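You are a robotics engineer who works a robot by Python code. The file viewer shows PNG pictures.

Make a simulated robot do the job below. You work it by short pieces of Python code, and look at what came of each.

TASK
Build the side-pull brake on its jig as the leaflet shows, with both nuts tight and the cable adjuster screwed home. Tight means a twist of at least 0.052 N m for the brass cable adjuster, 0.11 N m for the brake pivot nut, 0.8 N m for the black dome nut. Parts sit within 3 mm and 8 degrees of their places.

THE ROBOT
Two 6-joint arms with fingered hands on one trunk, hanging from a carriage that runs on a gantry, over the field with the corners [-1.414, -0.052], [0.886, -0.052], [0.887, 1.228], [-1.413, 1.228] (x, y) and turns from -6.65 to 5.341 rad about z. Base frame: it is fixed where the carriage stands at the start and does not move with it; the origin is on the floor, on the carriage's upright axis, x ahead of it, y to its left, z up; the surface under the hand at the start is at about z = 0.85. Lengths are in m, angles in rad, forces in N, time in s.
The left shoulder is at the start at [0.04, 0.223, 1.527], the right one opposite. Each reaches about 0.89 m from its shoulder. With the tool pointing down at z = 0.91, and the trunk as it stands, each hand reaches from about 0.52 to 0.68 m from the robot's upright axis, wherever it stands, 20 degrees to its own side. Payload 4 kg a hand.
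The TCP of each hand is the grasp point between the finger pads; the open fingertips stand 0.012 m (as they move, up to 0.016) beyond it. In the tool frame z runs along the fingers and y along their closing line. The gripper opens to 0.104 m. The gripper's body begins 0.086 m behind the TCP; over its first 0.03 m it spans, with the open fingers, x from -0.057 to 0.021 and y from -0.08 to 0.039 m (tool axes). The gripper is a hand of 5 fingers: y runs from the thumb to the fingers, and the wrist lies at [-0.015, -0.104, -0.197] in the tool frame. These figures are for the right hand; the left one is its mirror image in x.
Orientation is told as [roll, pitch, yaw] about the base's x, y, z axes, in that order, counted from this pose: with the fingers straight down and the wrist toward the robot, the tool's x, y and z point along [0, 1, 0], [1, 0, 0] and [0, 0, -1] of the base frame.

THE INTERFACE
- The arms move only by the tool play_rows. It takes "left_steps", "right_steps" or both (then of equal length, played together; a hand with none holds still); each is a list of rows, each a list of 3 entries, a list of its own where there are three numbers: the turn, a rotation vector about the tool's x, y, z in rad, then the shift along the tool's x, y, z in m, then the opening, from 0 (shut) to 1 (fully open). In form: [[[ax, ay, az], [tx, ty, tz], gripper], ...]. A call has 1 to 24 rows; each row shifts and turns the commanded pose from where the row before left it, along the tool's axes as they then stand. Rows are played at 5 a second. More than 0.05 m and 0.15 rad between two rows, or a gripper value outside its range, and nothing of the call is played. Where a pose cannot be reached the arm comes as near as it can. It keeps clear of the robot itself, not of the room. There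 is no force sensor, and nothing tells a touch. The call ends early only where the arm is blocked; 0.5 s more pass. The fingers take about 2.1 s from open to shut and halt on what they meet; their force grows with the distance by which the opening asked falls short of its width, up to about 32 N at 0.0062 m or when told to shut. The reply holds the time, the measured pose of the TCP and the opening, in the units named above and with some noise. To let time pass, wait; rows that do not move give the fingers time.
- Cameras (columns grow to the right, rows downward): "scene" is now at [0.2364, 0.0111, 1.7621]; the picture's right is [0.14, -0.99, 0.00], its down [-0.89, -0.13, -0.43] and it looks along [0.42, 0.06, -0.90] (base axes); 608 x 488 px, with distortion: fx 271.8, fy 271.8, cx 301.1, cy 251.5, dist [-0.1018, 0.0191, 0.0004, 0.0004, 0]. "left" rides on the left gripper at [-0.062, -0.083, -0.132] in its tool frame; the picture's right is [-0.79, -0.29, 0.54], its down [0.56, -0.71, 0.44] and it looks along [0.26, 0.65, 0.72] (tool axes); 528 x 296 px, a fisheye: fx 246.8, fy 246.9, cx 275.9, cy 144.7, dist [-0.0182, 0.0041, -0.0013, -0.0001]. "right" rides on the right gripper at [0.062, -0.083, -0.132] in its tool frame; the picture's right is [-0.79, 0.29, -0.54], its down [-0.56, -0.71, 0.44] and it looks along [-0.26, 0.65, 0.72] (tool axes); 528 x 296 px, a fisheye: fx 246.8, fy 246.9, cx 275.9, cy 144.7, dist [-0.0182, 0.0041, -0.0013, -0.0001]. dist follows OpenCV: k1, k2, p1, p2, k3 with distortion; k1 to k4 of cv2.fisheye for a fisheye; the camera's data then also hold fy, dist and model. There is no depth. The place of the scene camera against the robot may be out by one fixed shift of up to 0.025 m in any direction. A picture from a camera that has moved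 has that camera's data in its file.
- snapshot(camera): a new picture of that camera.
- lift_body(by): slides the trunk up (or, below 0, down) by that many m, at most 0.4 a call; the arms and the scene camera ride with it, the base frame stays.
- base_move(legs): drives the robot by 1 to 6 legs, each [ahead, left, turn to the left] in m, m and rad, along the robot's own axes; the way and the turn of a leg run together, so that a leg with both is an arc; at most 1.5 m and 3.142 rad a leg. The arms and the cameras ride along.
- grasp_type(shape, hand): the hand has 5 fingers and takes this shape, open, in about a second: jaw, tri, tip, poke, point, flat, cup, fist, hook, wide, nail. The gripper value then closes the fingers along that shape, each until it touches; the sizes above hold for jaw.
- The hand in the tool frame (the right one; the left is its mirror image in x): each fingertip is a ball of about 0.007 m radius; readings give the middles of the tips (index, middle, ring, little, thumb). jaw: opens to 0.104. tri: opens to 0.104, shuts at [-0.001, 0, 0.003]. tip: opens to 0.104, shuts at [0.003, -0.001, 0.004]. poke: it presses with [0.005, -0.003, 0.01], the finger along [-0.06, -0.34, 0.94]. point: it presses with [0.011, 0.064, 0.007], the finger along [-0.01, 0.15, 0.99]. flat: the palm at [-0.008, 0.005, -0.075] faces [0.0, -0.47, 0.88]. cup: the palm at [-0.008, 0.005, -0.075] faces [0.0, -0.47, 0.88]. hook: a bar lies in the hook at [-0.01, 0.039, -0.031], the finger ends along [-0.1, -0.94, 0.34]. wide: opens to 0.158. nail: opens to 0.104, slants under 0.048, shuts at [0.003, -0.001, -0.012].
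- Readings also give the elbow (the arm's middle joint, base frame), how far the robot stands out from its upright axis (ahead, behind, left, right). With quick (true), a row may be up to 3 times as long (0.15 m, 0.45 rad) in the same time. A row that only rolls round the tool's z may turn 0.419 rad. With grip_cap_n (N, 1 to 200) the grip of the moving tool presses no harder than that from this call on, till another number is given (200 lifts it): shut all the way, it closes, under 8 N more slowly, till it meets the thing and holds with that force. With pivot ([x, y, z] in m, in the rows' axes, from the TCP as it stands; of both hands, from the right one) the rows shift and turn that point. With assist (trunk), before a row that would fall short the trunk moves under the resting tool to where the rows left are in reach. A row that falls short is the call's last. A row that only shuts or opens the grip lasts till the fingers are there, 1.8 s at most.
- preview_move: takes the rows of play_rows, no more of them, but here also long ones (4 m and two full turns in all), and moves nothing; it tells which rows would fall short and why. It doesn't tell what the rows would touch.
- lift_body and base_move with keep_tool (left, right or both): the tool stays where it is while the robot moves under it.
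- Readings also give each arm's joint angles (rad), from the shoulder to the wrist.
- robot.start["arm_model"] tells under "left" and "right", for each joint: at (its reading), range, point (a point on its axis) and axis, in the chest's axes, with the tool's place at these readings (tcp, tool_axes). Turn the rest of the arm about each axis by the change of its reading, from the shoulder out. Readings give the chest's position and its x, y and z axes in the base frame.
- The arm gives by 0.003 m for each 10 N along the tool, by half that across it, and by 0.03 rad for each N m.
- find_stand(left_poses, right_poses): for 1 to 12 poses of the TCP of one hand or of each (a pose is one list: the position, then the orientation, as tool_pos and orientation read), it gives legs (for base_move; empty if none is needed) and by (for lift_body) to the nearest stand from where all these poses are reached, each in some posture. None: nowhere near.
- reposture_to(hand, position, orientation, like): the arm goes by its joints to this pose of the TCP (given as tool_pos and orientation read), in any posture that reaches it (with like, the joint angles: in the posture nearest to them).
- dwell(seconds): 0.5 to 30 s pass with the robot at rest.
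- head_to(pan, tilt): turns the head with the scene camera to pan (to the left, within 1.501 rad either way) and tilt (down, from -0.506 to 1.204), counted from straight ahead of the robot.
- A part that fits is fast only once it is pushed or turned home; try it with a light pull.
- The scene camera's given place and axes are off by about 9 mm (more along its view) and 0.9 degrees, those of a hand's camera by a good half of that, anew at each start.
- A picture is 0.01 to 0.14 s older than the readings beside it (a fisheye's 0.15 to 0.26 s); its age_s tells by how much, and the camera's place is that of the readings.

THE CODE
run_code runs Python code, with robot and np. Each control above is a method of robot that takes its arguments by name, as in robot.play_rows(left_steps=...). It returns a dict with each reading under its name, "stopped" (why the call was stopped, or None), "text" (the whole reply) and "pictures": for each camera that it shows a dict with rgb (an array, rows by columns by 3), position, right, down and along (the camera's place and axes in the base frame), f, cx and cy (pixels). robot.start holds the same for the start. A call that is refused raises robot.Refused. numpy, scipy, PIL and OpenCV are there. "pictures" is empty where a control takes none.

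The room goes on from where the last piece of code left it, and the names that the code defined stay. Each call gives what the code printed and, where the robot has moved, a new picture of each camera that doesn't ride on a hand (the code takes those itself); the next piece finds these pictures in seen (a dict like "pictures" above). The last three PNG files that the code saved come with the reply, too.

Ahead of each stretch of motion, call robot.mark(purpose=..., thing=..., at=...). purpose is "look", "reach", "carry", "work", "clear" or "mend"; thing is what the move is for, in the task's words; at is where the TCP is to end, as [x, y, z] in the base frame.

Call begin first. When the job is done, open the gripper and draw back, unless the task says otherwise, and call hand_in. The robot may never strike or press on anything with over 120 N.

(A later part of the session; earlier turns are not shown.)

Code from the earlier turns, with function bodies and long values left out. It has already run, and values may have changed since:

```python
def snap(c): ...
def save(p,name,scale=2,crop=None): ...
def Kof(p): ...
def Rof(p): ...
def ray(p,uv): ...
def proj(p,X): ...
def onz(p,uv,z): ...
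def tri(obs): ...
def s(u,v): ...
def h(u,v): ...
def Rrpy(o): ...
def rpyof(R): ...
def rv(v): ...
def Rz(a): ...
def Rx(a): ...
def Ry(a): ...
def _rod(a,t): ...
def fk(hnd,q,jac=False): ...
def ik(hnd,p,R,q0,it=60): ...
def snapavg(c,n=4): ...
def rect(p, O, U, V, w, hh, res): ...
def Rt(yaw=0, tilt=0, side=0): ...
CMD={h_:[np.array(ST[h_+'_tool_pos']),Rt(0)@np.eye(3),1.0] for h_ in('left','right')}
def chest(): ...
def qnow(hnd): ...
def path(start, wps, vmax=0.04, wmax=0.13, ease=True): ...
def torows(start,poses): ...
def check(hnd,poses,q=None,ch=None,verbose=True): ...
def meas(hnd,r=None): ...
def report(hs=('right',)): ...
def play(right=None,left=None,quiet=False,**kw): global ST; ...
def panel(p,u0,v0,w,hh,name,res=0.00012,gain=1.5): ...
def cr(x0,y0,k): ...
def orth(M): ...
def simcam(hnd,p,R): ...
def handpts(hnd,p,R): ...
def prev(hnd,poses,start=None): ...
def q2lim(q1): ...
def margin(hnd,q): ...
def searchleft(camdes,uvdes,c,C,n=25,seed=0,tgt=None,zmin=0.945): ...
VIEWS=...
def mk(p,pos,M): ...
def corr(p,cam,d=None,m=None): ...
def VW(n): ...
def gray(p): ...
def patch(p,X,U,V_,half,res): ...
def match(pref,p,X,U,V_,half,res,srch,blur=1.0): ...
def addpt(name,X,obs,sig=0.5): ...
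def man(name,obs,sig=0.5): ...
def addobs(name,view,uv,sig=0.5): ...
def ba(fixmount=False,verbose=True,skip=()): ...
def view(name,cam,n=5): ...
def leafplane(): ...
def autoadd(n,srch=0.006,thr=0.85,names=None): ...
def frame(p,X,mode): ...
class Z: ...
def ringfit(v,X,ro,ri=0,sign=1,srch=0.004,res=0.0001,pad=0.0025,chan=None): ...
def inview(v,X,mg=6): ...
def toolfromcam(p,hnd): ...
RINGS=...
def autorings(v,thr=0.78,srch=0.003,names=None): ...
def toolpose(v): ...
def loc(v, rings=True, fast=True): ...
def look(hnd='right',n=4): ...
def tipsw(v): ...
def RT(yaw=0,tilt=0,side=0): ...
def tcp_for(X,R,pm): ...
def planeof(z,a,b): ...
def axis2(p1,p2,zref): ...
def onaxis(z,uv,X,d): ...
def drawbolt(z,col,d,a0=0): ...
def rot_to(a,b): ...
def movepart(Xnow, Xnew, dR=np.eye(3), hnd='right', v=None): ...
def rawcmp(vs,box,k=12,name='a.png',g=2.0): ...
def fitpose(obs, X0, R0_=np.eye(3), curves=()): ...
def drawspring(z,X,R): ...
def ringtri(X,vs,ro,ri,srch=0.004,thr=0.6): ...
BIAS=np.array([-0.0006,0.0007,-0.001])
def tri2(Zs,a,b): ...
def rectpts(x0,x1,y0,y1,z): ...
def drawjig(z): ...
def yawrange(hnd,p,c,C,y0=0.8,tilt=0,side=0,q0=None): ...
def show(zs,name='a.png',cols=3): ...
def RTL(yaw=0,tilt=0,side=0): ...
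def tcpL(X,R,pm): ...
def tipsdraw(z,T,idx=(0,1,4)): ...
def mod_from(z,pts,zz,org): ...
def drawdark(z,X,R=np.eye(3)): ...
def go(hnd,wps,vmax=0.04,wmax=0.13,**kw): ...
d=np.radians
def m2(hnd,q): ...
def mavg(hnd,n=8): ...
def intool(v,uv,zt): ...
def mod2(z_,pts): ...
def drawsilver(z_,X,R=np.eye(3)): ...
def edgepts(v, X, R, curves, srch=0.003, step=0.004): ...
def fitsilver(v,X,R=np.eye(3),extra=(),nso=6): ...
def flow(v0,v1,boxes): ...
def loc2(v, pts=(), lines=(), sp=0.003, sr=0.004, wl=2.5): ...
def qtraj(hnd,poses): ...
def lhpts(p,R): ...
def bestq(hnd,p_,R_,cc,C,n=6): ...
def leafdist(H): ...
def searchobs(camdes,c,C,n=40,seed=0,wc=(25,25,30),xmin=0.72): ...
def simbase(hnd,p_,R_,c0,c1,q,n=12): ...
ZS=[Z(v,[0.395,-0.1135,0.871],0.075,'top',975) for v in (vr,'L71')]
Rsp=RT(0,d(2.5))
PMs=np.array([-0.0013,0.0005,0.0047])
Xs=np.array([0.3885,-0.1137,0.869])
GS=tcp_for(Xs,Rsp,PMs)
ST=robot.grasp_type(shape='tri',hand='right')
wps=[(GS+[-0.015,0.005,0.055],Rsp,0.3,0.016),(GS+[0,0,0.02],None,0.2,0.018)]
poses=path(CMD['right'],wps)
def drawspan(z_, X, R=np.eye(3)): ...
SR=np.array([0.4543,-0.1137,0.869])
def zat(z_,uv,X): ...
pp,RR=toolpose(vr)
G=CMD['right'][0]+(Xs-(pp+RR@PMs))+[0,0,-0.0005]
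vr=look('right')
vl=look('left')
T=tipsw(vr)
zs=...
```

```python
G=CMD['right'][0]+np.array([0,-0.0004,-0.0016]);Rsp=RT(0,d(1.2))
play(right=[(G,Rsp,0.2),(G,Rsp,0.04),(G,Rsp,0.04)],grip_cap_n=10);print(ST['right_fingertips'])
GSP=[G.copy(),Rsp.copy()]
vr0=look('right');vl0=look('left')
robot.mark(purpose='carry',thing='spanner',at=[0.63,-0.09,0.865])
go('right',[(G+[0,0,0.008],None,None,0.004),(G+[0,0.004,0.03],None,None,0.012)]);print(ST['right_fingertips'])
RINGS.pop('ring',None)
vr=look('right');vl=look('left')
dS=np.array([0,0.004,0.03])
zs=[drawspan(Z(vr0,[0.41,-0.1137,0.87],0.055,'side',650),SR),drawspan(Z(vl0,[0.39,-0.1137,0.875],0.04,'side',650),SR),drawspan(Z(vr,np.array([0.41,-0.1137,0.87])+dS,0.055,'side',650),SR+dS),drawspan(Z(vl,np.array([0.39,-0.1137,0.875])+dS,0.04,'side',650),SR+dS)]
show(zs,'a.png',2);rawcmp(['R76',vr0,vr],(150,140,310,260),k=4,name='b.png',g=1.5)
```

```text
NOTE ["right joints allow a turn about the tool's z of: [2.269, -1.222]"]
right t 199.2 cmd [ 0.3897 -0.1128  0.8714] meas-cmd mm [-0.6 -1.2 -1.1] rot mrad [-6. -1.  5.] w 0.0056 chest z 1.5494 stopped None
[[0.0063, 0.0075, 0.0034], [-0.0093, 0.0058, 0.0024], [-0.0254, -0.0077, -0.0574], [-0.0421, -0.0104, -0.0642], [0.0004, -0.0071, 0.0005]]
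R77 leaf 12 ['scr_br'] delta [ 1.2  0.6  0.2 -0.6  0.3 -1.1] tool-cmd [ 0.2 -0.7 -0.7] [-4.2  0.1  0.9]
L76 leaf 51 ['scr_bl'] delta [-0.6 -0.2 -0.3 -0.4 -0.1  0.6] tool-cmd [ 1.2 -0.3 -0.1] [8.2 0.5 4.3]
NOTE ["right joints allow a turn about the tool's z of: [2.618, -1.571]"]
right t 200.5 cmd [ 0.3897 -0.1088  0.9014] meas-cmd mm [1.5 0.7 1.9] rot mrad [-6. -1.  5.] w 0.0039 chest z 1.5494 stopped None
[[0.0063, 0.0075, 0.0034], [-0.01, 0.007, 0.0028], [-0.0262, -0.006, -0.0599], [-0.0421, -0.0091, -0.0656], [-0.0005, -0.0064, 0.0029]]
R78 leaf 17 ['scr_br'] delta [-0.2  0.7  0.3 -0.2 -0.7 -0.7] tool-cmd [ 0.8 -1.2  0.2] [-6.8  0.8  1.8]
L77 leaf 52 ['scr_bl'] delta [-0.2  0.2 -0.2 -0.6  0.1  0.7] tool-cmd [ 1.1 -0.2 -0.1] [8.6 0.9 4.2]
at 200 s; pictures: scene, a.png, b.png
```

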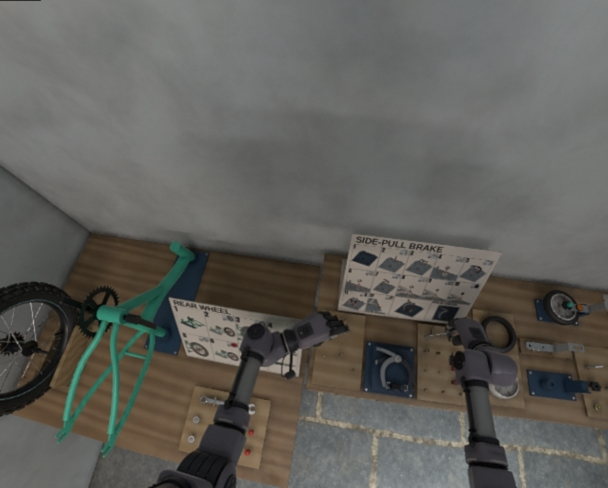

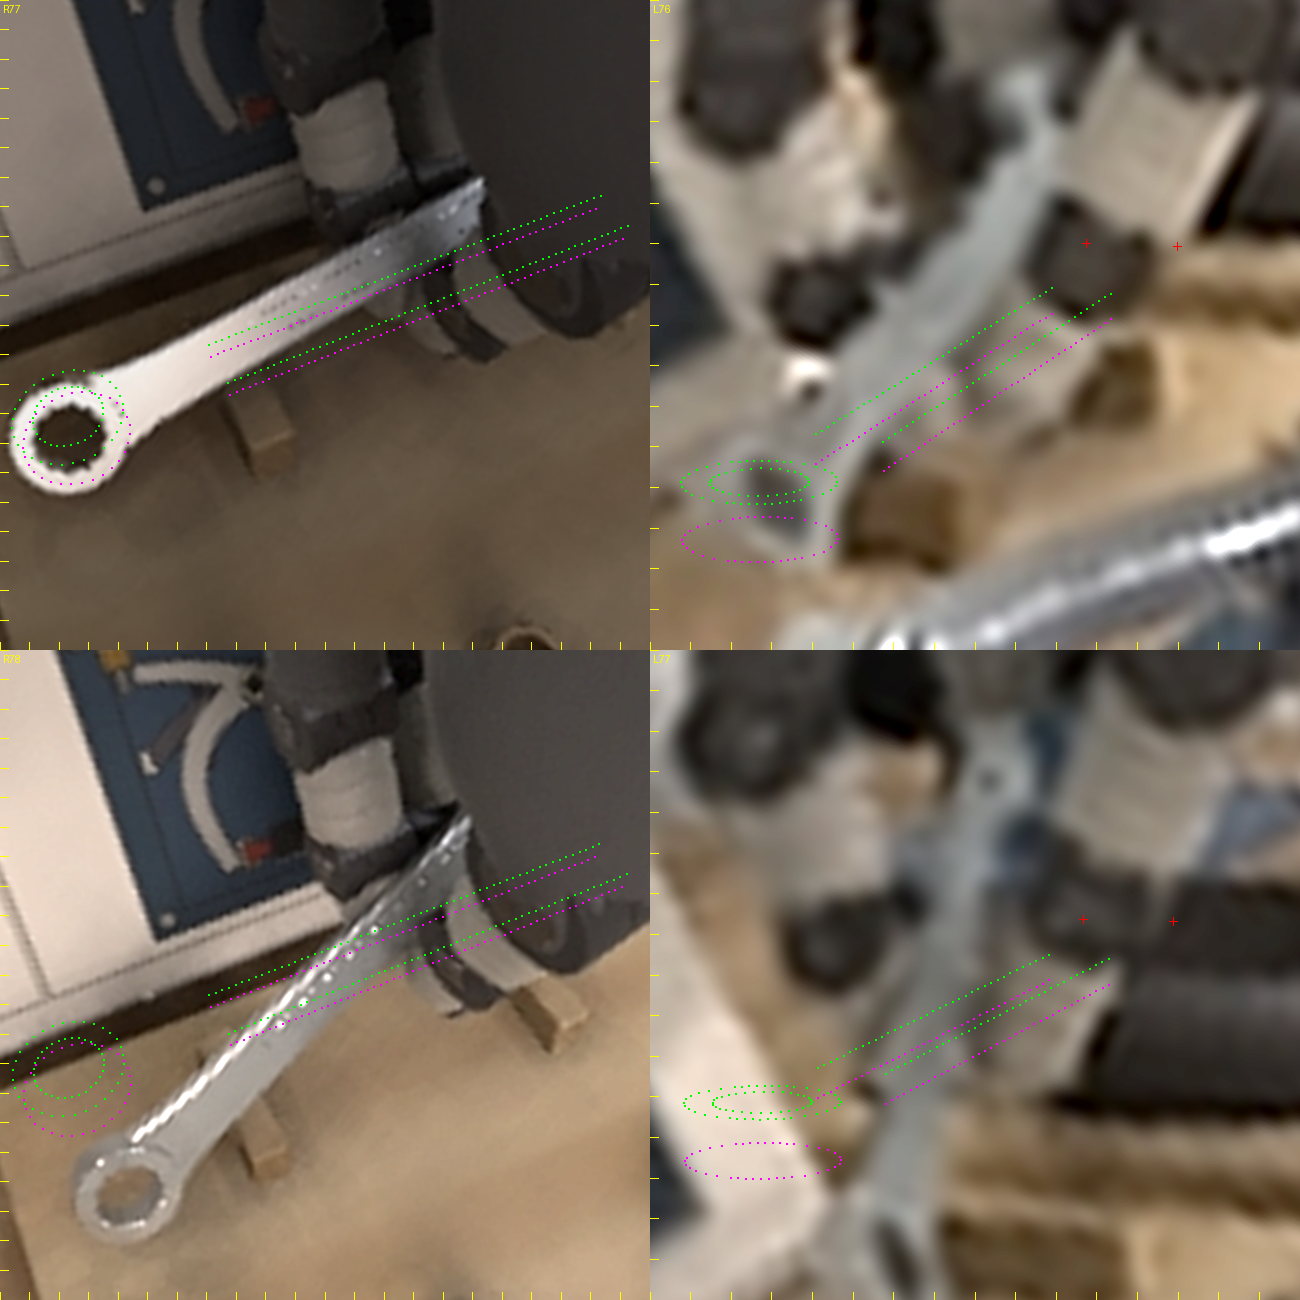

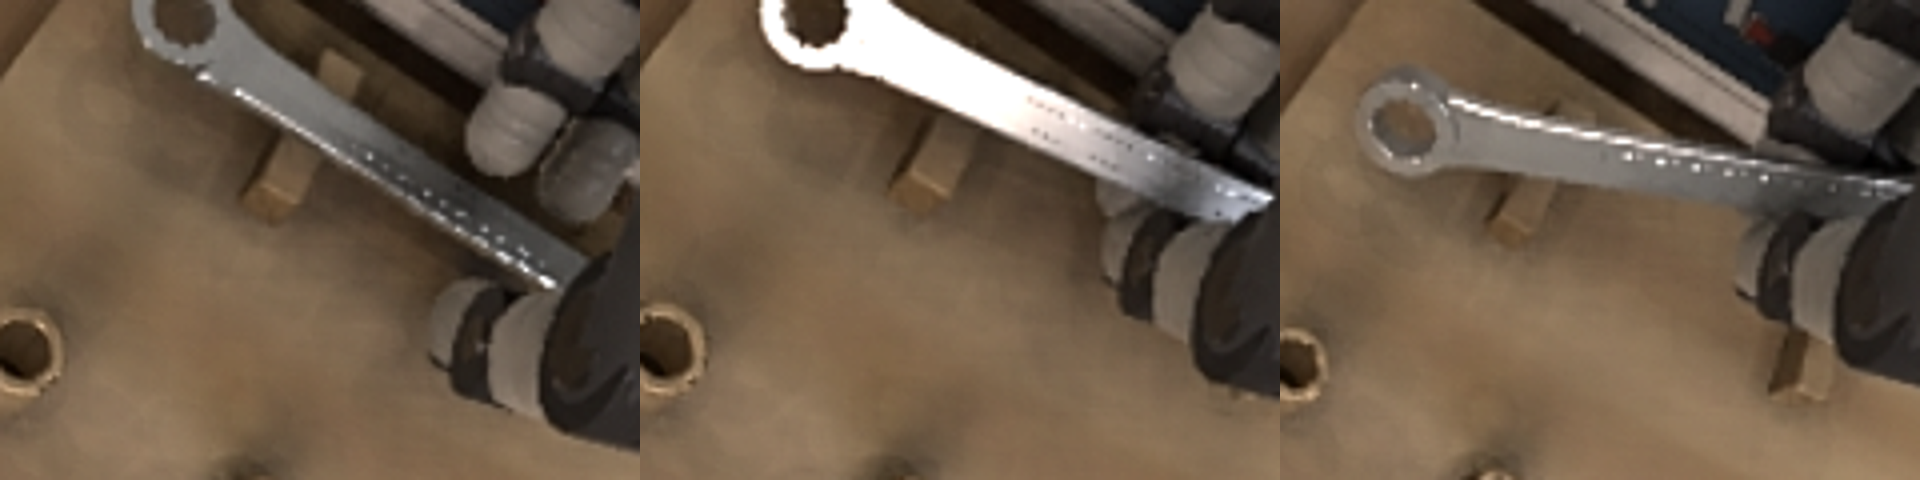

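```python
print(tri([(zs[0].p,zs[0].uv(70,437)),(zs[1].p,zs[1].uv(775-650,500))]))
print(tri([(zs[2].p,zs[2].uv(127,1190-650)),(zs[3].p,zs[3].uv(895-650,1255-650))]))
S9=robot.snapshot(camera='scene')['pictures']['scene']
ZZ=[Z(vr,[0.41,-0.11,0.885],0.06,'side',650),Z(vl,[0.39,-0.11,0.90],0.06,'side',650),Z(S9,[0.39,-0.11,0.89],0.1,'side',650)]
show(ZZ,'a.png',3)
```

```text
(array([ 0.4552, -0.1113,  0.8706]), [array([ 0.1, -0.3]), array([0.1, 0. ])])
(array([ 0.453 , -0.0946,  0.8861]), [array([ 0.1, -0.3]), array([0.1, 0. ])])
at 200 s; pictures: a.png
```

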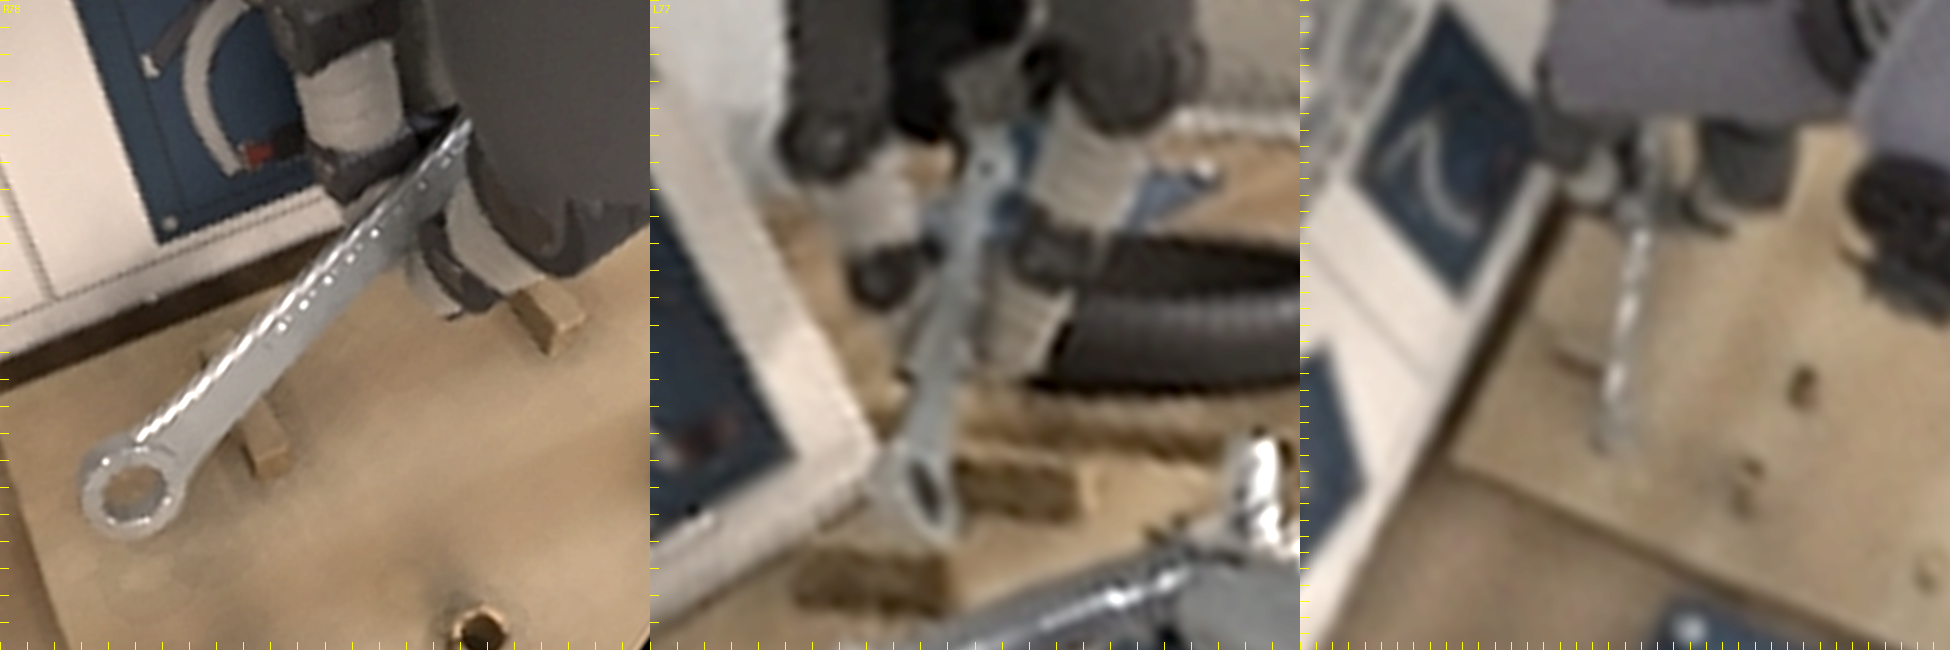

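```python
G=np.array([0.3897,-0.1118,0.8705]);Rb_=RT(d(-11),d(1.2))
robot.mark(purpose='mend',thing='spanner',at=G.tolist())
go('right',[(G+[0,0,0.016],Rb_,None,0.006),(G,None,None,0.005)],wmax=0.07)
vr=look('right');vl=look('left')
zs=[drawspan(Z(vr,[0.41,-0.1137,0.87],0.055,'side',900),SR),drawspan(Z(vl,[0.39,-0.1137,0.875],0.04,'side',900),SR)]
show(zs,'a.png',2)
```

```text
NOTE ["right joints allow a turn about the tool's z of: [2.094, -1.396]"]
right t 202.4 cmd [ 0.3897 -0.1118  0.8705] meas-cmd mm [ 0.1 -0.8  1.2] rot mrad [-2. -5. -0.] w 0.0016 chest z 1.5494 stopped None
R79 leaf 13 ['scr_br'] delta [-1.   0.6 -0.8 -1.3 -0.8 -0.3] tool-cmd [ 0.  -0.9  0.5] [-4.  -3.1 -4.6]
L78 leaf 48 ['scr_bl'] delta [-0.6 -0.2 -0.3 -0.3 -0.1  0.6] tool-cmd [ 1.3 -0.3 -0.1] [8.1 0.3 4.4]
at 202 s; pictures: scene, a.png
```

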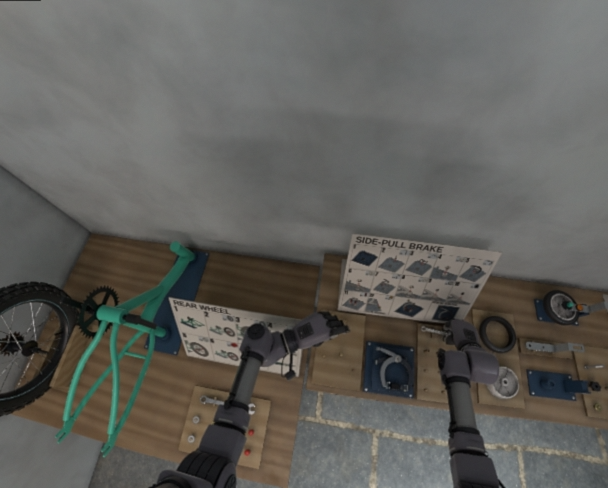

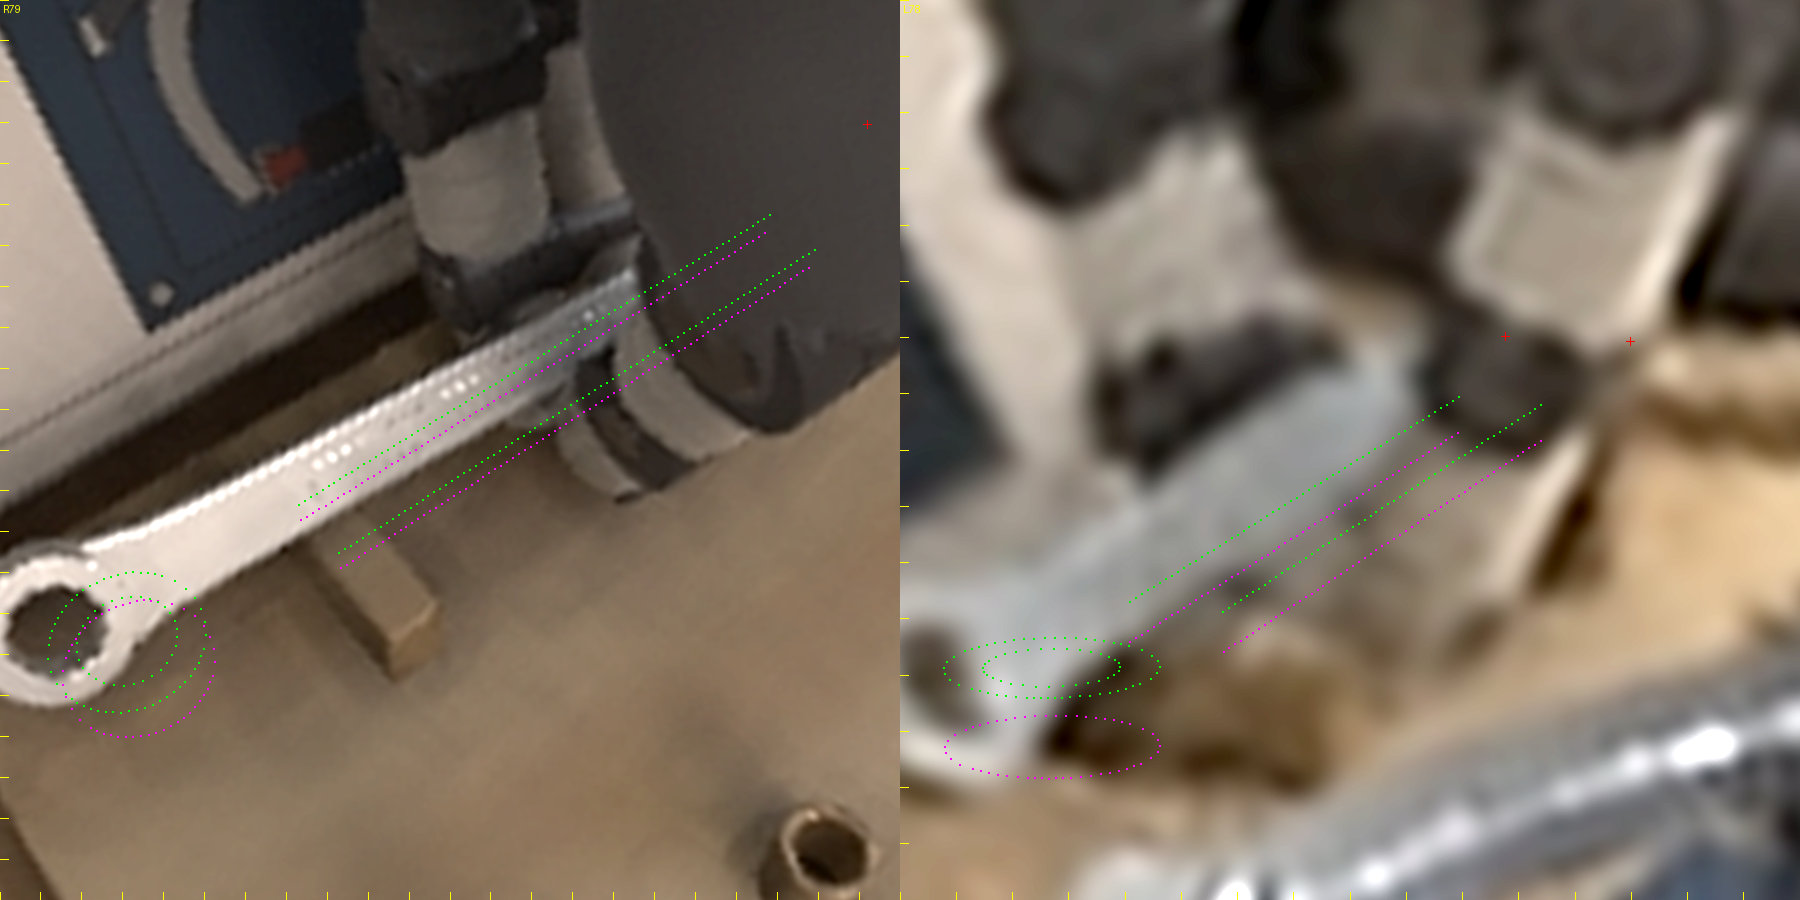

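```python
G=CMD['right'][0]
play(right=[(G,RT(d(a),d(1.2)),g) for a,g in ((-9,0.07),(-7,0.10),(-5,0.13),(-4,0.17),(-3,0.22))])
vr=look('right');vl=look('left');loc2(vr)
zs=[drawspan(Z(vr,[0.41,-0.1137,0.87],0.065,'side',900),SR),drawspan(Z(vl,[0.39,-0.1137,0.875],0.04,'side',900),SR)]
show(zs,'a.png',2)
```

```text
NOTE ["right joints allow a turn about the tool's z of: [2.269, -1.222]"]
right t 203.8 cmd [ 0.3897 -0.1118  0.8705] meas-cmd mm [ 0.8 -1.8  0.3] rot mrad [-6. -1.  1.] w 0.0229 chest z 1.5494 stopped None
R80 leaf 11 ['scr_br'] delta [ 1.1 -0.1 -2.8 -1.4 -0.7 -1.4] tool-cmd [-0.8 -0.8  0.3] [-3.3 -1.4 -2.2]
L79 leaf 50 ['scr_bl'] delta [-0.7 -0.1 -0.4 -0.5 -0.1  0.8] tool-cmd [ 1.2 -0.3  0. ] [8.1 0.4 4.3]
R80 res {'scr_br': [-0.0, -0.1]} [] lf rms 0.54
delta [-0.2 -1.2 -4.9 -1.4 -1.7 -2.3] tool-cmd [-0.8 -1.8 -0.6] [-4.6 -2.5 -4.3]
at 204 s; pictures: scene, a.png
```

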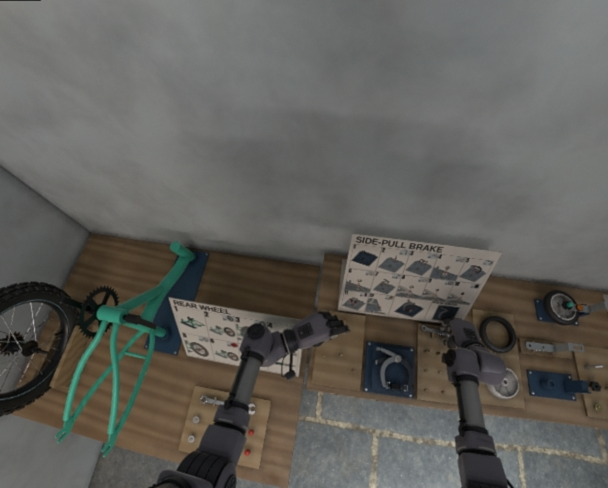

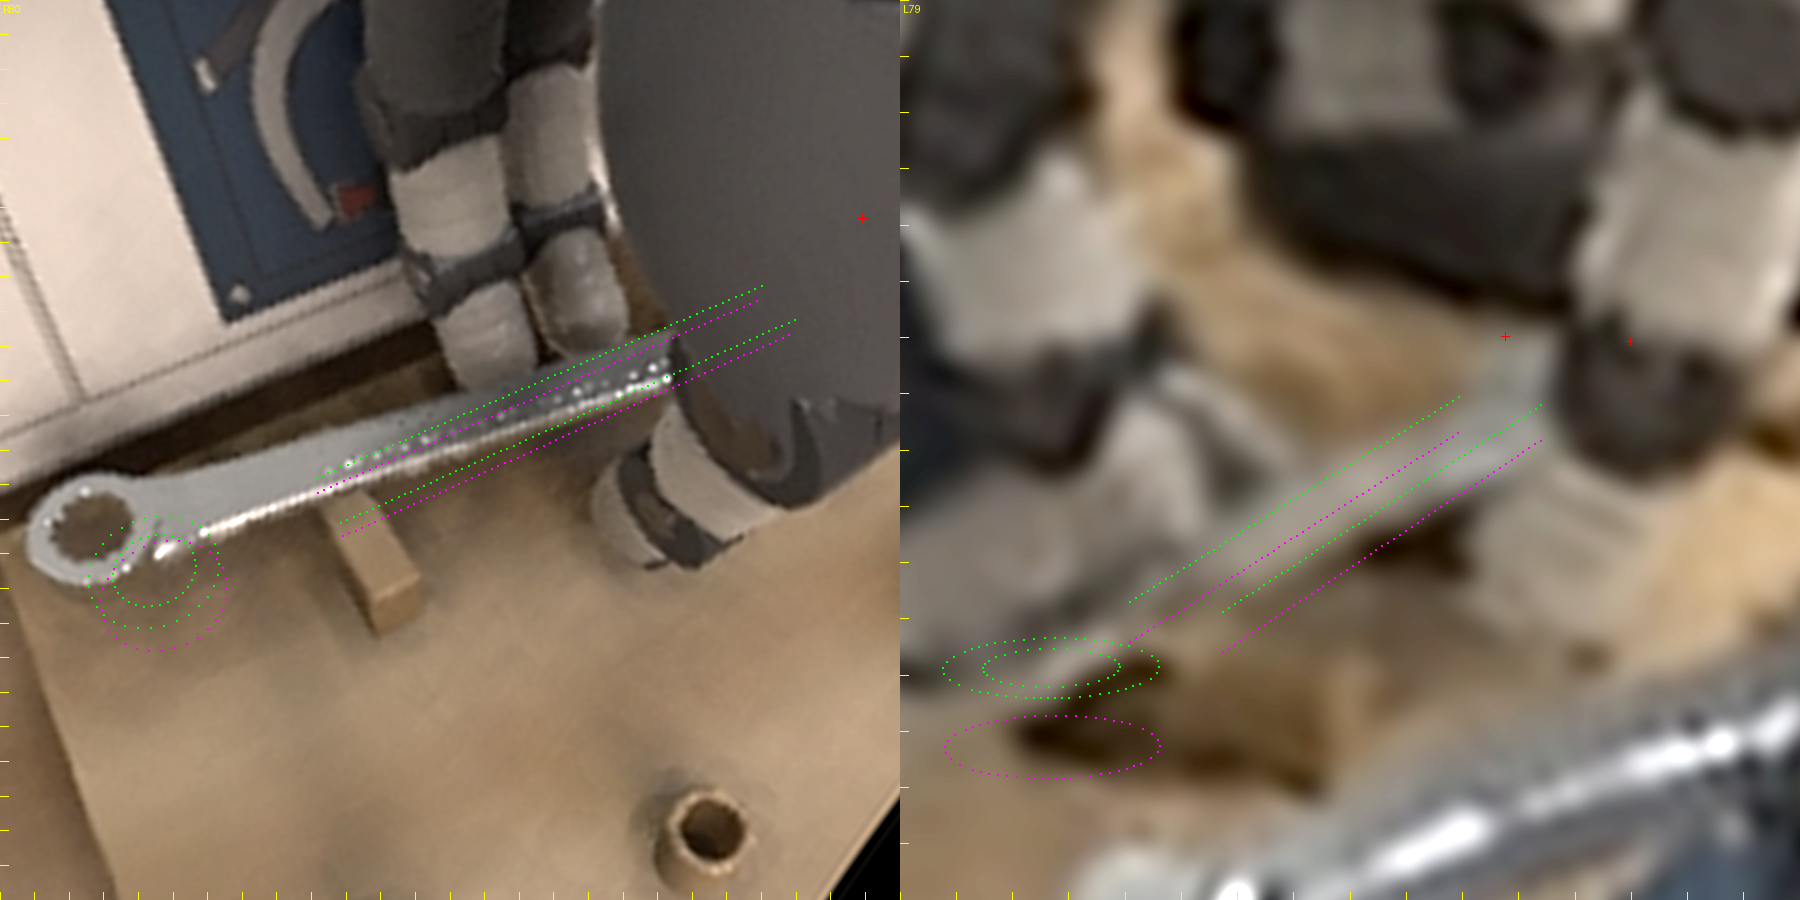

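```python
z_=zs[0]
rc=onz(z_.p,z_.uv(90,524),0.8722);e1=onz(z_.p,z_.uv(640,343),0.8707);e2=onz(z_.p,z_.uv(640,395),0.8672);e3=onz(z_.p,z_.uv(330,438),0.8707);e4=onz(z_.p,z_.uv(330,500),0.8672)
print(rc,e1,e2,e3,e4)
mid=(e1+e2)/2;ysp=np.arctan2(rc[1]-mid[1],rc[0]-mid[0]);print(np.degrees(ysp))
SR2=np.array([rc[0],rc[1],0.869]);Xs=SR2+Rz(ysp)@np.array([-0.067,0,0])
Rsp=RT(ysp,d(2.3));pp,RR=toolpose(vr);b_=pp-CMD['right'][0];print(b_)
G=Xs-Rsp@PMs-b_;G[2]=0.8738;print(G)
robot.mark(purpose='reach',thing='spanner',at=G.tolist())
go('right',[(G,Rsp,0.2,0.003)])
play(right=[(G,Rsp,0.04)]*2,grip_cap_n=7);print(ST['right_fingertips'])
vr=look('right');vl=look('left')
zs=[drawspan(Z(vr,[0.41,-0.1137,0.87],0.065,'side',900),SR2,Rz(ysp)),drawspan(Z(vl,[0.39,-0.1137,0.875],0.04,'side',900),SR2,Rz(ysp))]
show(zs,'a.png',2)
```

```text
[ 0.4595 -0.1247  0.8722] [ 0.3747 -0.1172  0.8707] [ 0.3785 -0.1107  0.8672] [ 0.4245 -0.1235  0.8707] [ 0.4283 -0.1159  0.8672]
-7.398515314075025
[-0.0008 -0.0018 -0.0006]
[ 0.3952 -0.1137  0.8738]
NOTE ["right joints allow a turn about the tool's z of: [2.269, -1.396]"]
right t 204.9 cmd [ 0.3952 -0.1137  0.8738] meas-cmd mm [0.2 0.2 0.2] rot mrad [-1. -6.  1.] w 0.019 chest z 1.5494 stopped None
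NOTE ["right joints allow a turn about the tool's z of: [2.269, -1.396]"]
right t 206.4 cmd [ 0.3952 -0.1137  0.8738] meas-cmd mm [ 0.7 -0.1  0.5] rot mrad [-1. -4.  1.] w 0.0078 chest z 1.5494 stopped None
[[0.0067, 0.0099, 0.0038], [-0.0103, 0.0103, 0.0029], [-0.0262, -0.0072, -0.0612], [-0.0419, -0.0092, -0.0666], [-0.0007, -0.0113, 0.0019]]
R81 leaf 13 ['scr_br'] delta [-0.1  1.1 -1.6 -1.9 -1.3 -1.2] tool-cmd [ 0.1 -1.   0.1] [-2.6 -5.4  0.2]
L80 leaf 51 ['scr_bl'] delta [-0.6 -0.3 -0.2 -0.4 -0.1  0.6] tool-cmd [ 1.2 -0.3 -0.1] [8.1 0.4 4.4]
at 206 s; pictures: scene, a.png
```

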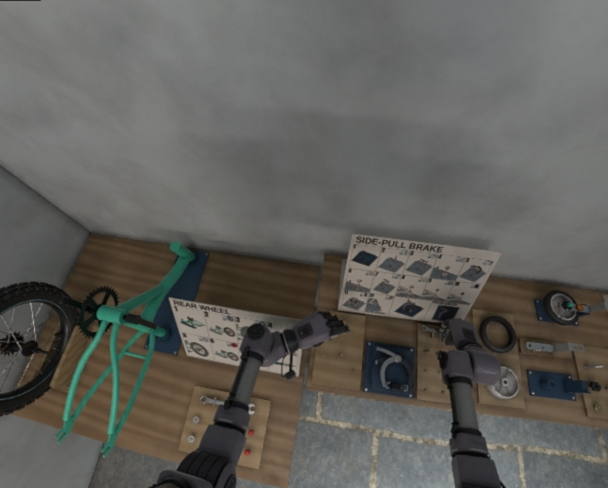

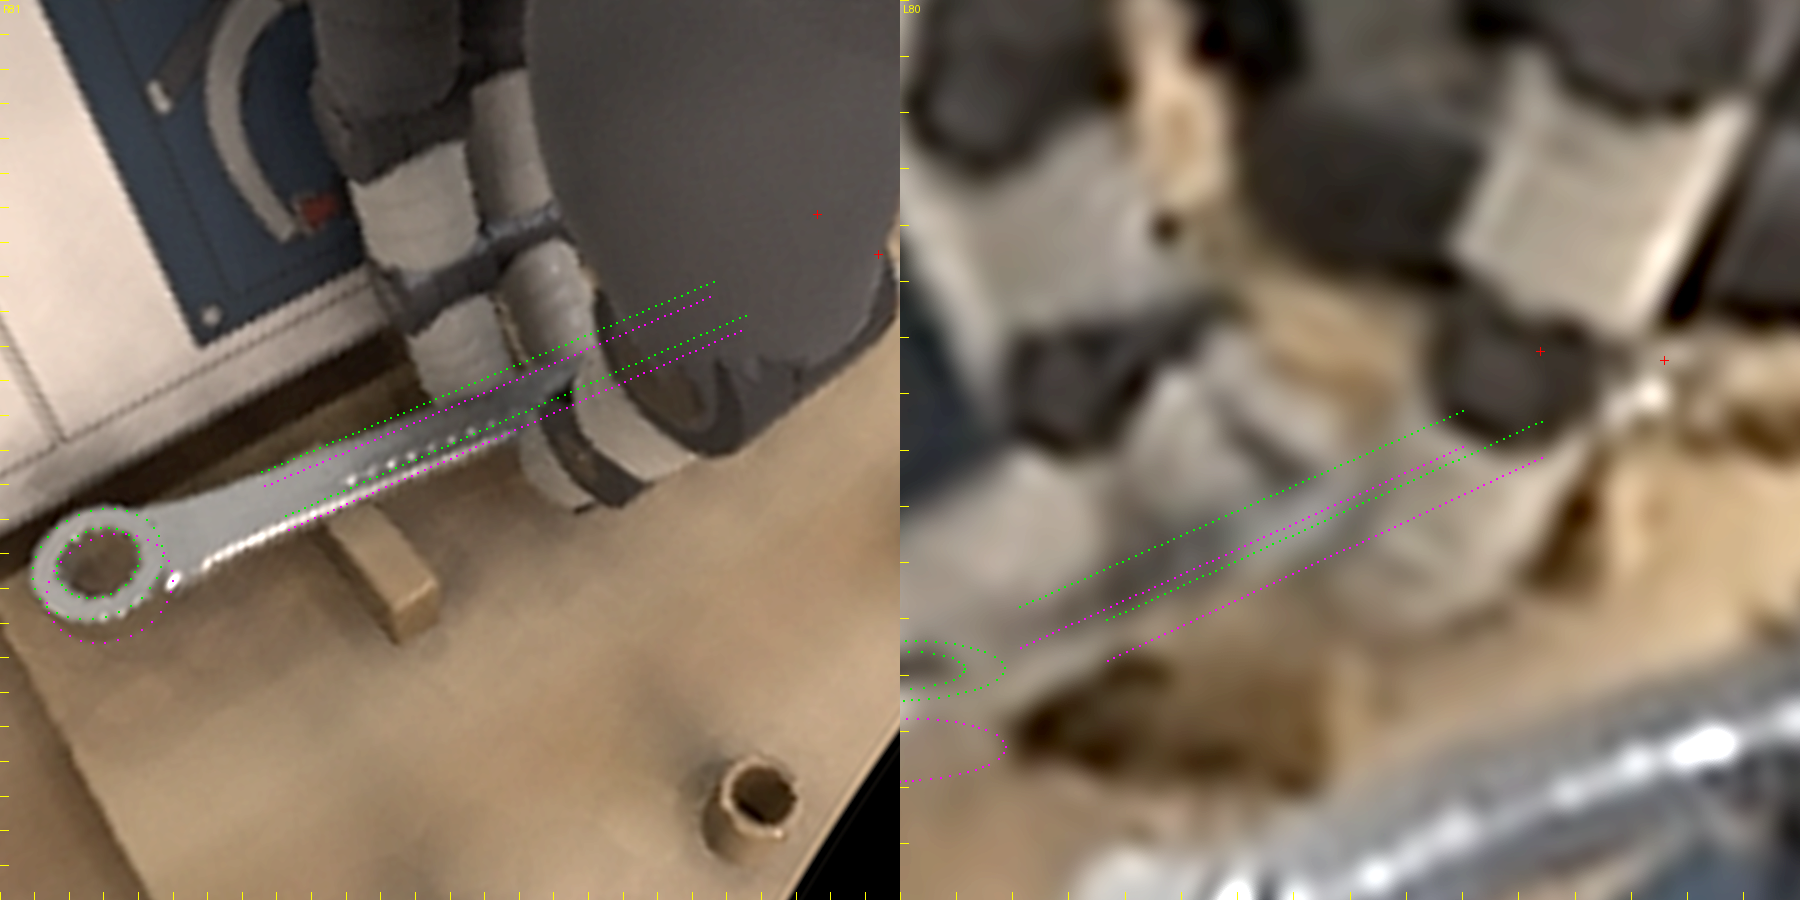

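```python
GSP=[G.copy(),Rsp.copy(),SR2.copy(),ysp];vr0=vr
robot.mark(purpose='carry',thing='spanner',at=[0.63,-0.09,0.865])
go('right',[(G+[0,0,0.006],None,None,0.003),(G+[0,0.002,0.018],None,None,0.006)]);print(ST['right_fingertips'])
vr=look('right');vl=look('left')
dS=np.array([0,0.002,0.018])
zs=[drawspan(Z(vr,np.array([0.41,-0.1137,0.87])+dS,0.065,'side',900),SR2+dS,Rz(ysp)),drawspan(Z(vl,np.array([0.42,-0.1137,0.875])+dS,0.04,'side',900),SR2+dS,Rz(ysp))]
show(zs,'a.png',2);rawcmp([vr0,vr],(130,120,310,260),k=5,name='b.png',g=1.5)
```

```text
NOTE ["right joints allow a turn about the tool's z of: [2.443, -1.571]"]
right t 207.8 cmd [ 0.3952 -0.1117  0.8918] meas-cmd mm [ 0.4 -1.   0.8] rot mrad [-1. -4.  1.] w 0.0084 chest z 1.5494 stopped None
[[0.0067, 0.0099, 0.0038], [-0.0103, 0.0103, 0.0029], [-0.0267, -0.005, -0.0643], [-0.0431, -0.0077, -0.0698], [-0.0007, -0.0111, 0.0015]]
R82 leaf 16 ['scr_br'] delta [ 0.1  0.   1.3 -0.  -1.1 -1.3] tool-cmd [-0.1 -0.9 -1.2] [-1.7 -6.6  1.3]
L81 leaf 49 ['scr_bl'] delta [-0.5 -0.1 -0.6 -0.4 -0.2  0.5] tool-cmd [ 1.2 -0.4 -0.2] [8.2 0.6 3.9]
at 208 s; pictures: scene, a.png, b.png
```

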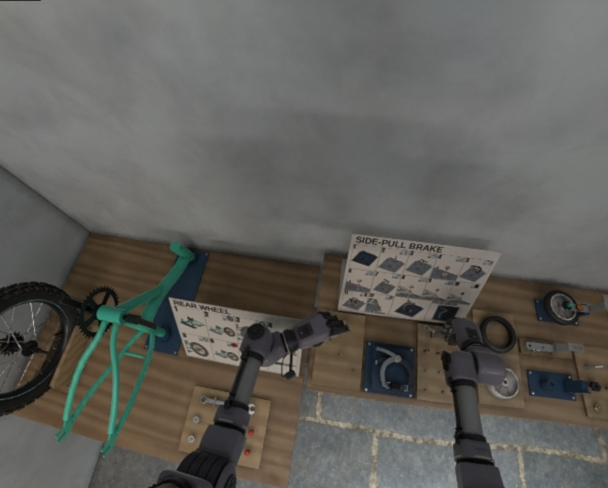

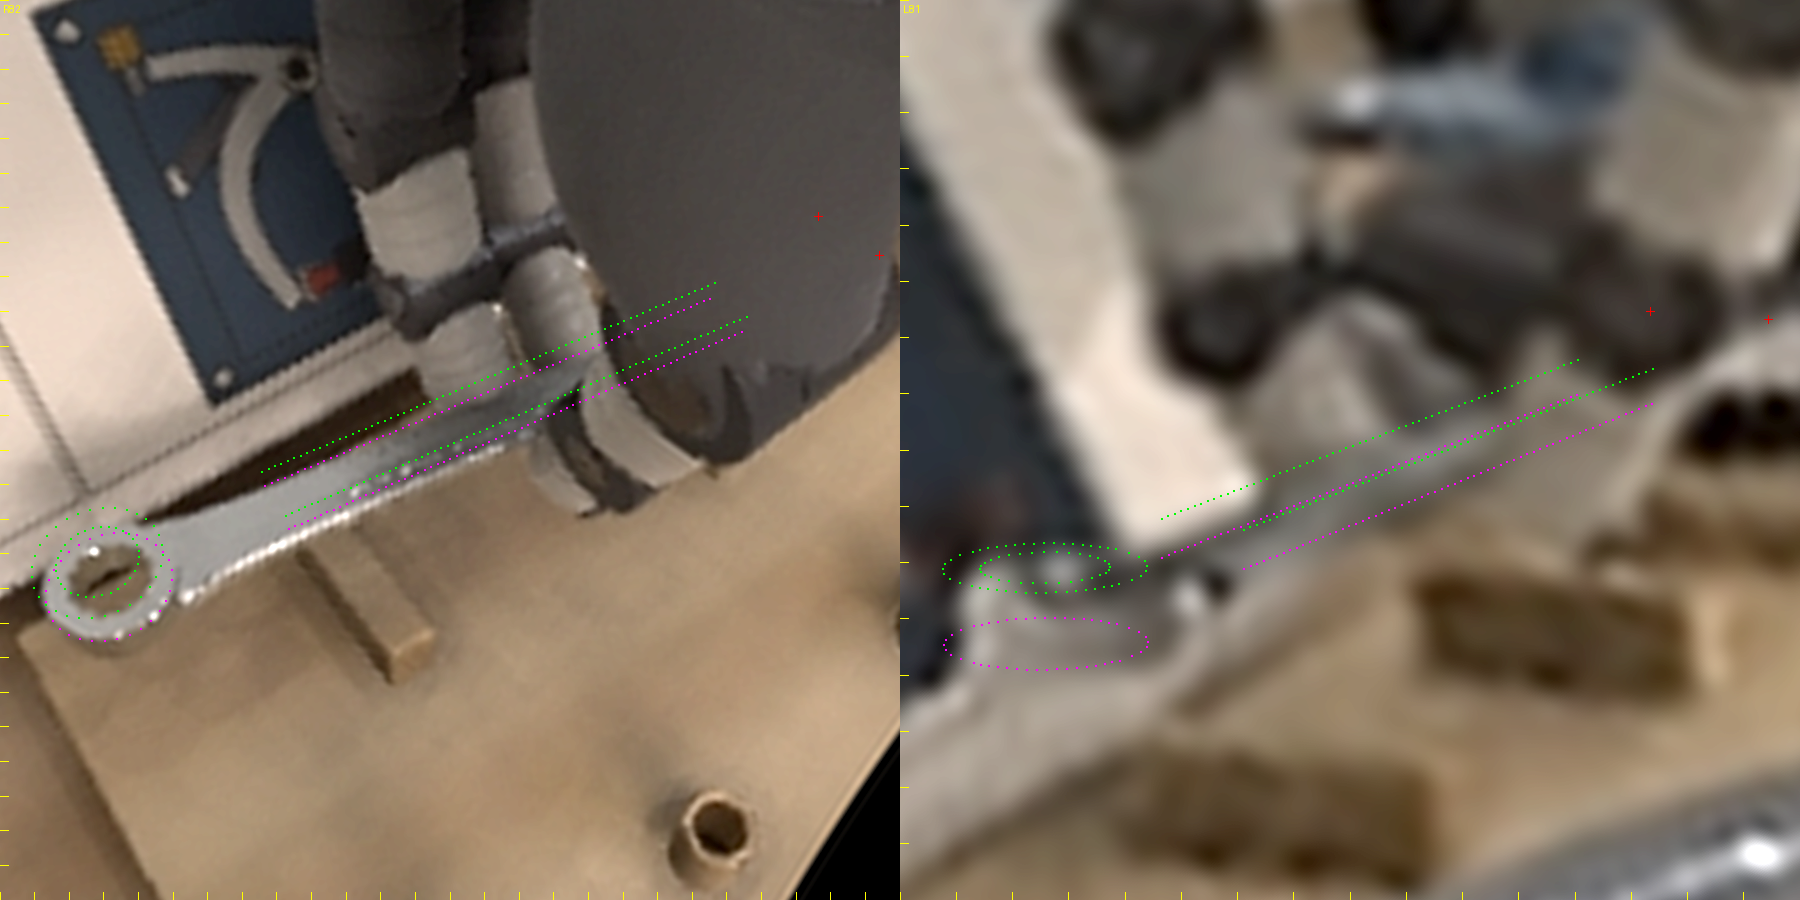

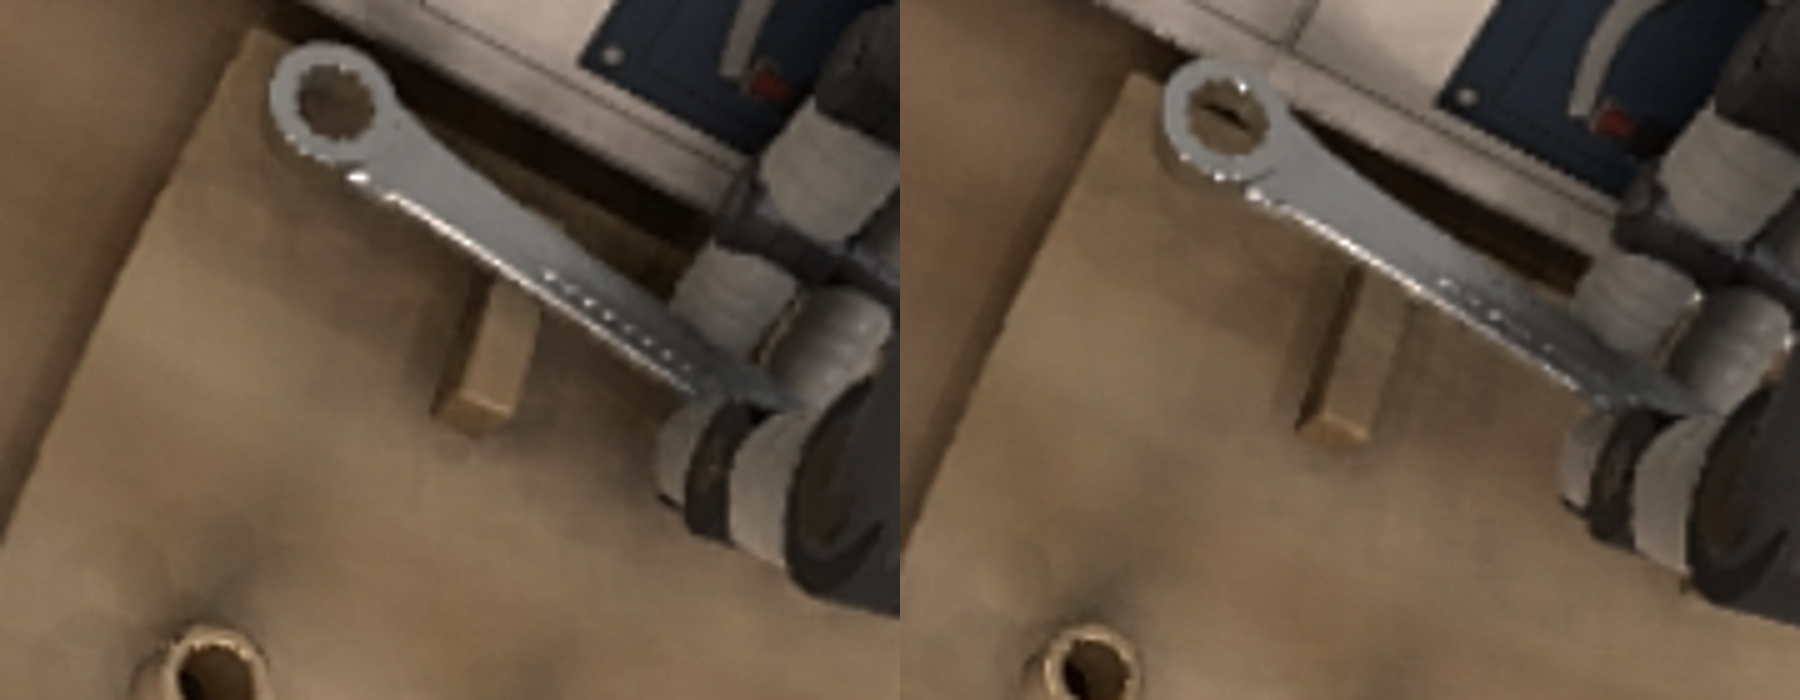

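```python
Xr,res=tri([(zs[0].p,zs[0].uv(108,580)),(zs[1].p,zs[1].uv(1075-900,580))]);print(Xr,res)
pp,RR=toolpose(vr);RingT=RR.T@(Xr-[0,0,0.00325]-pp);print('ring in tool',RingT)
GripT=np.array([-0.0013,-0.0005,0.0052])
ux=RingT-GripT;Lr=np.linalg.norm(ux);ux/=Lr;uz=RR.T@np.array([0,0,1.]);uz-=ux*(uz@ux);uz/=np.linalg.norm(uz);SpT=np.c_[ux,np.cross(uz,ux),uz];print(Lr,SpT.round(3))
BR=np.array([0.0,-0.0008,0.0])
def spanpose(Rc,al,pitch=0.0):
    Rs=Rz(al)@Ry(pitch);R=Rs@SpT.T
    return np.array(Rc)-R@RingT-BR,R
z_=Z('R0',[0.575,-0.045,0.857],0.05,'side',650);print('rail end',onz(z_.p,z_.uv(522,236),0.852))
rake=[([0.530,-0.085,0.900],22,0),([0.562,-0.062,0.885],42,3),([0.563,-0.060,0.862],42,3),([0.565,-0.0236,0.860],52,3),([0.5807,-0.0266,0.8562],52,3),([0.5872,-0.0393,0.8562],52,3)]
for Rc,al,pt in rake:
    p_,R_=spanpose(Rc,d(al),d(pt));print(p_.round(4),'open end',(np.array(Rc)+Rz(d(al))@Ry(d(pt))@[-0.131,0,0]).round(3),'thumbDIP',(p_+R_@[0,-0.024,-0.012]).round(3),'leaf',leafdist(handpts('right',p_,R_))[0].min().round(3))
poses=path(CMD['right'],[spanpose(Rc,d(al),d(pt))+(None,) for Rc,al,pt in rake]);print(len(poses),prev('right',poses));check('right',poses)
```

```text
[ 0.4596 -0.1199  0.8895] [array([ 0. , -0.1]), array([0., 0.])]
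ring in tool [ 0.0649 -0.0011  0.0047]
0.06615919599911348 [[ 1.    -0.01  -0.007]
 [-0.009 -0.999  0.044]
 [-0.007 -0.044 -0.999]]
rail end [ 0.6107 -0.0455  0.852 ]
[ 0.47   -0.1087  0.9052] open end [ 0.409 -0.134  0.9  ] thumbDIP [ 0.461 -0.086  0.916] leaf 0.035
[ 0.5143 -0.1045  0.8936] open end [ 0.465 -0.15   0.892] thumbDIP [ 0.499 -0.086  0.904] leaf 0.031
[ 0.5153 -0.1025  0.8706] open end [ 0.466 -0.148  0.869] thumbDIP [ 0.5   -0.084  0.881] leaf 0.021
[ 0.5255 -0.0738  0.8686] open end [ 0.484 -0.127  0.867] thumbDIP [ 0.507 -0.058  0.879] leaf 0.046
[ 0.5412 -0.0768  0.8648] open end [ 0.5   -0.13   0.863] thumbDIP [ 0.522 -0.061  0.876] leaf 0.041
[ 0.5477 -0.0895  0.8648] open end [ 0.507 -0.142  0.863] thumbDIP [ 0.529 -0.074  0.876] leaf 0.03
12 every row is in reach
check right n 12 err 0.0000 margin 0.35 jump 0.19 q [-0.04  0.16  1.33  0.82 -0.91 -1.27]
at 208 s; pictures: scene
```

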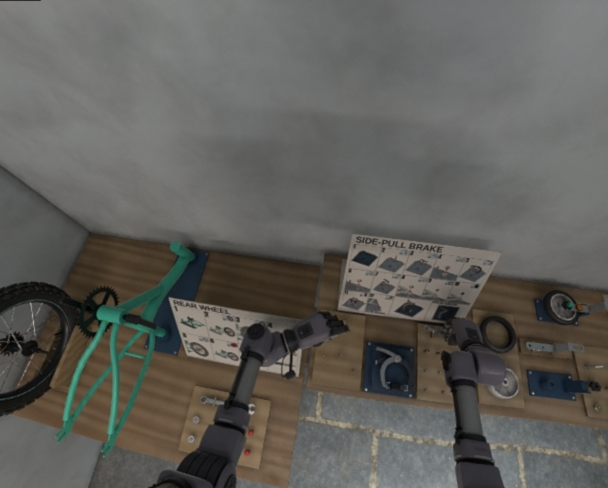

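```python
rake[2]=([0.563,-0.061,0.864],42,3)
wps=[spanpose(Rc,d(al),d(pt))+(None,v_) for (Rc,al,pt),v_ in zip(rake[:3],(0.022,0.018,0.009))]
wps=[(CMD['right'][0]+[0.02,0,0.012],None,None,0.014)]+wps
go('right',wps,wmax=0.11);print(ST['right_fingertips'])
vr=look('right');vl=look('left');print(autorings(vr,thr=0.6,srch=0.004));loc2(vr)
Rc=np.array(rake[2][0]);Rs=Rz(d(42))@Ry(d(3))
zs=[drawjig(drawspan(Z(vr,Rc+[-0.015,-0.01,0],0.05,'side',900),Rc,Rs)),drawjig(drawspan(Z(vl,Rc+[-0.015,-0.01,0.005],0.04,'side',900),Rc,Rs))]
show(zs,'a.png',2);save(VIEWS[vr][1],'b.png',2)
```

```text
NOTE ["right joints allow a turn about the tool's z of: [3.491, -1.745]"]
right t 211.0 cmd [ 0.5153 -0.1035  0.8726] meas-cmd mm [ 1.  -0.4 -0.1] rot mrad [-2. -7. -0.] w 0.0063 chest z 1.5494 stopped None
[[0.0067, 0.0099, 0.0038], [-0.0095, 0.0103, 0.0041], [-0.0268, -0.003, -0.0653], [-0.0431, -0.0072, -0.0706], [-0.0009, -0.0101, 0.0023]]
R83 leaf 27 [] delta [-1.  -1.5 -0.4 -0.1 -0.6  0.7] tool-cmd [ 0.8 -0.1  0.9] [-4.4 -6.6 -2.8]
L82 leaf 31 ['scr_bl'] delta [-0.5  0.4 -0.  -0.4 -0.2  0.6] tool-cmd [ 1.3 -0.4 -0.1] [8.3 1.  4.8]
['scr_br']
R83 res {'scr_br': [-0.1, 0.1]} [] lf rms 0.36
delta [ 0.2 -1.5 -0.3 -0.2 -0.5  1. ] tool-cmd [0.8 0.2 1.1] [-3.2 -6.7 -2.8]
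at 211 s; pictures: scene, a.png, b.png
```

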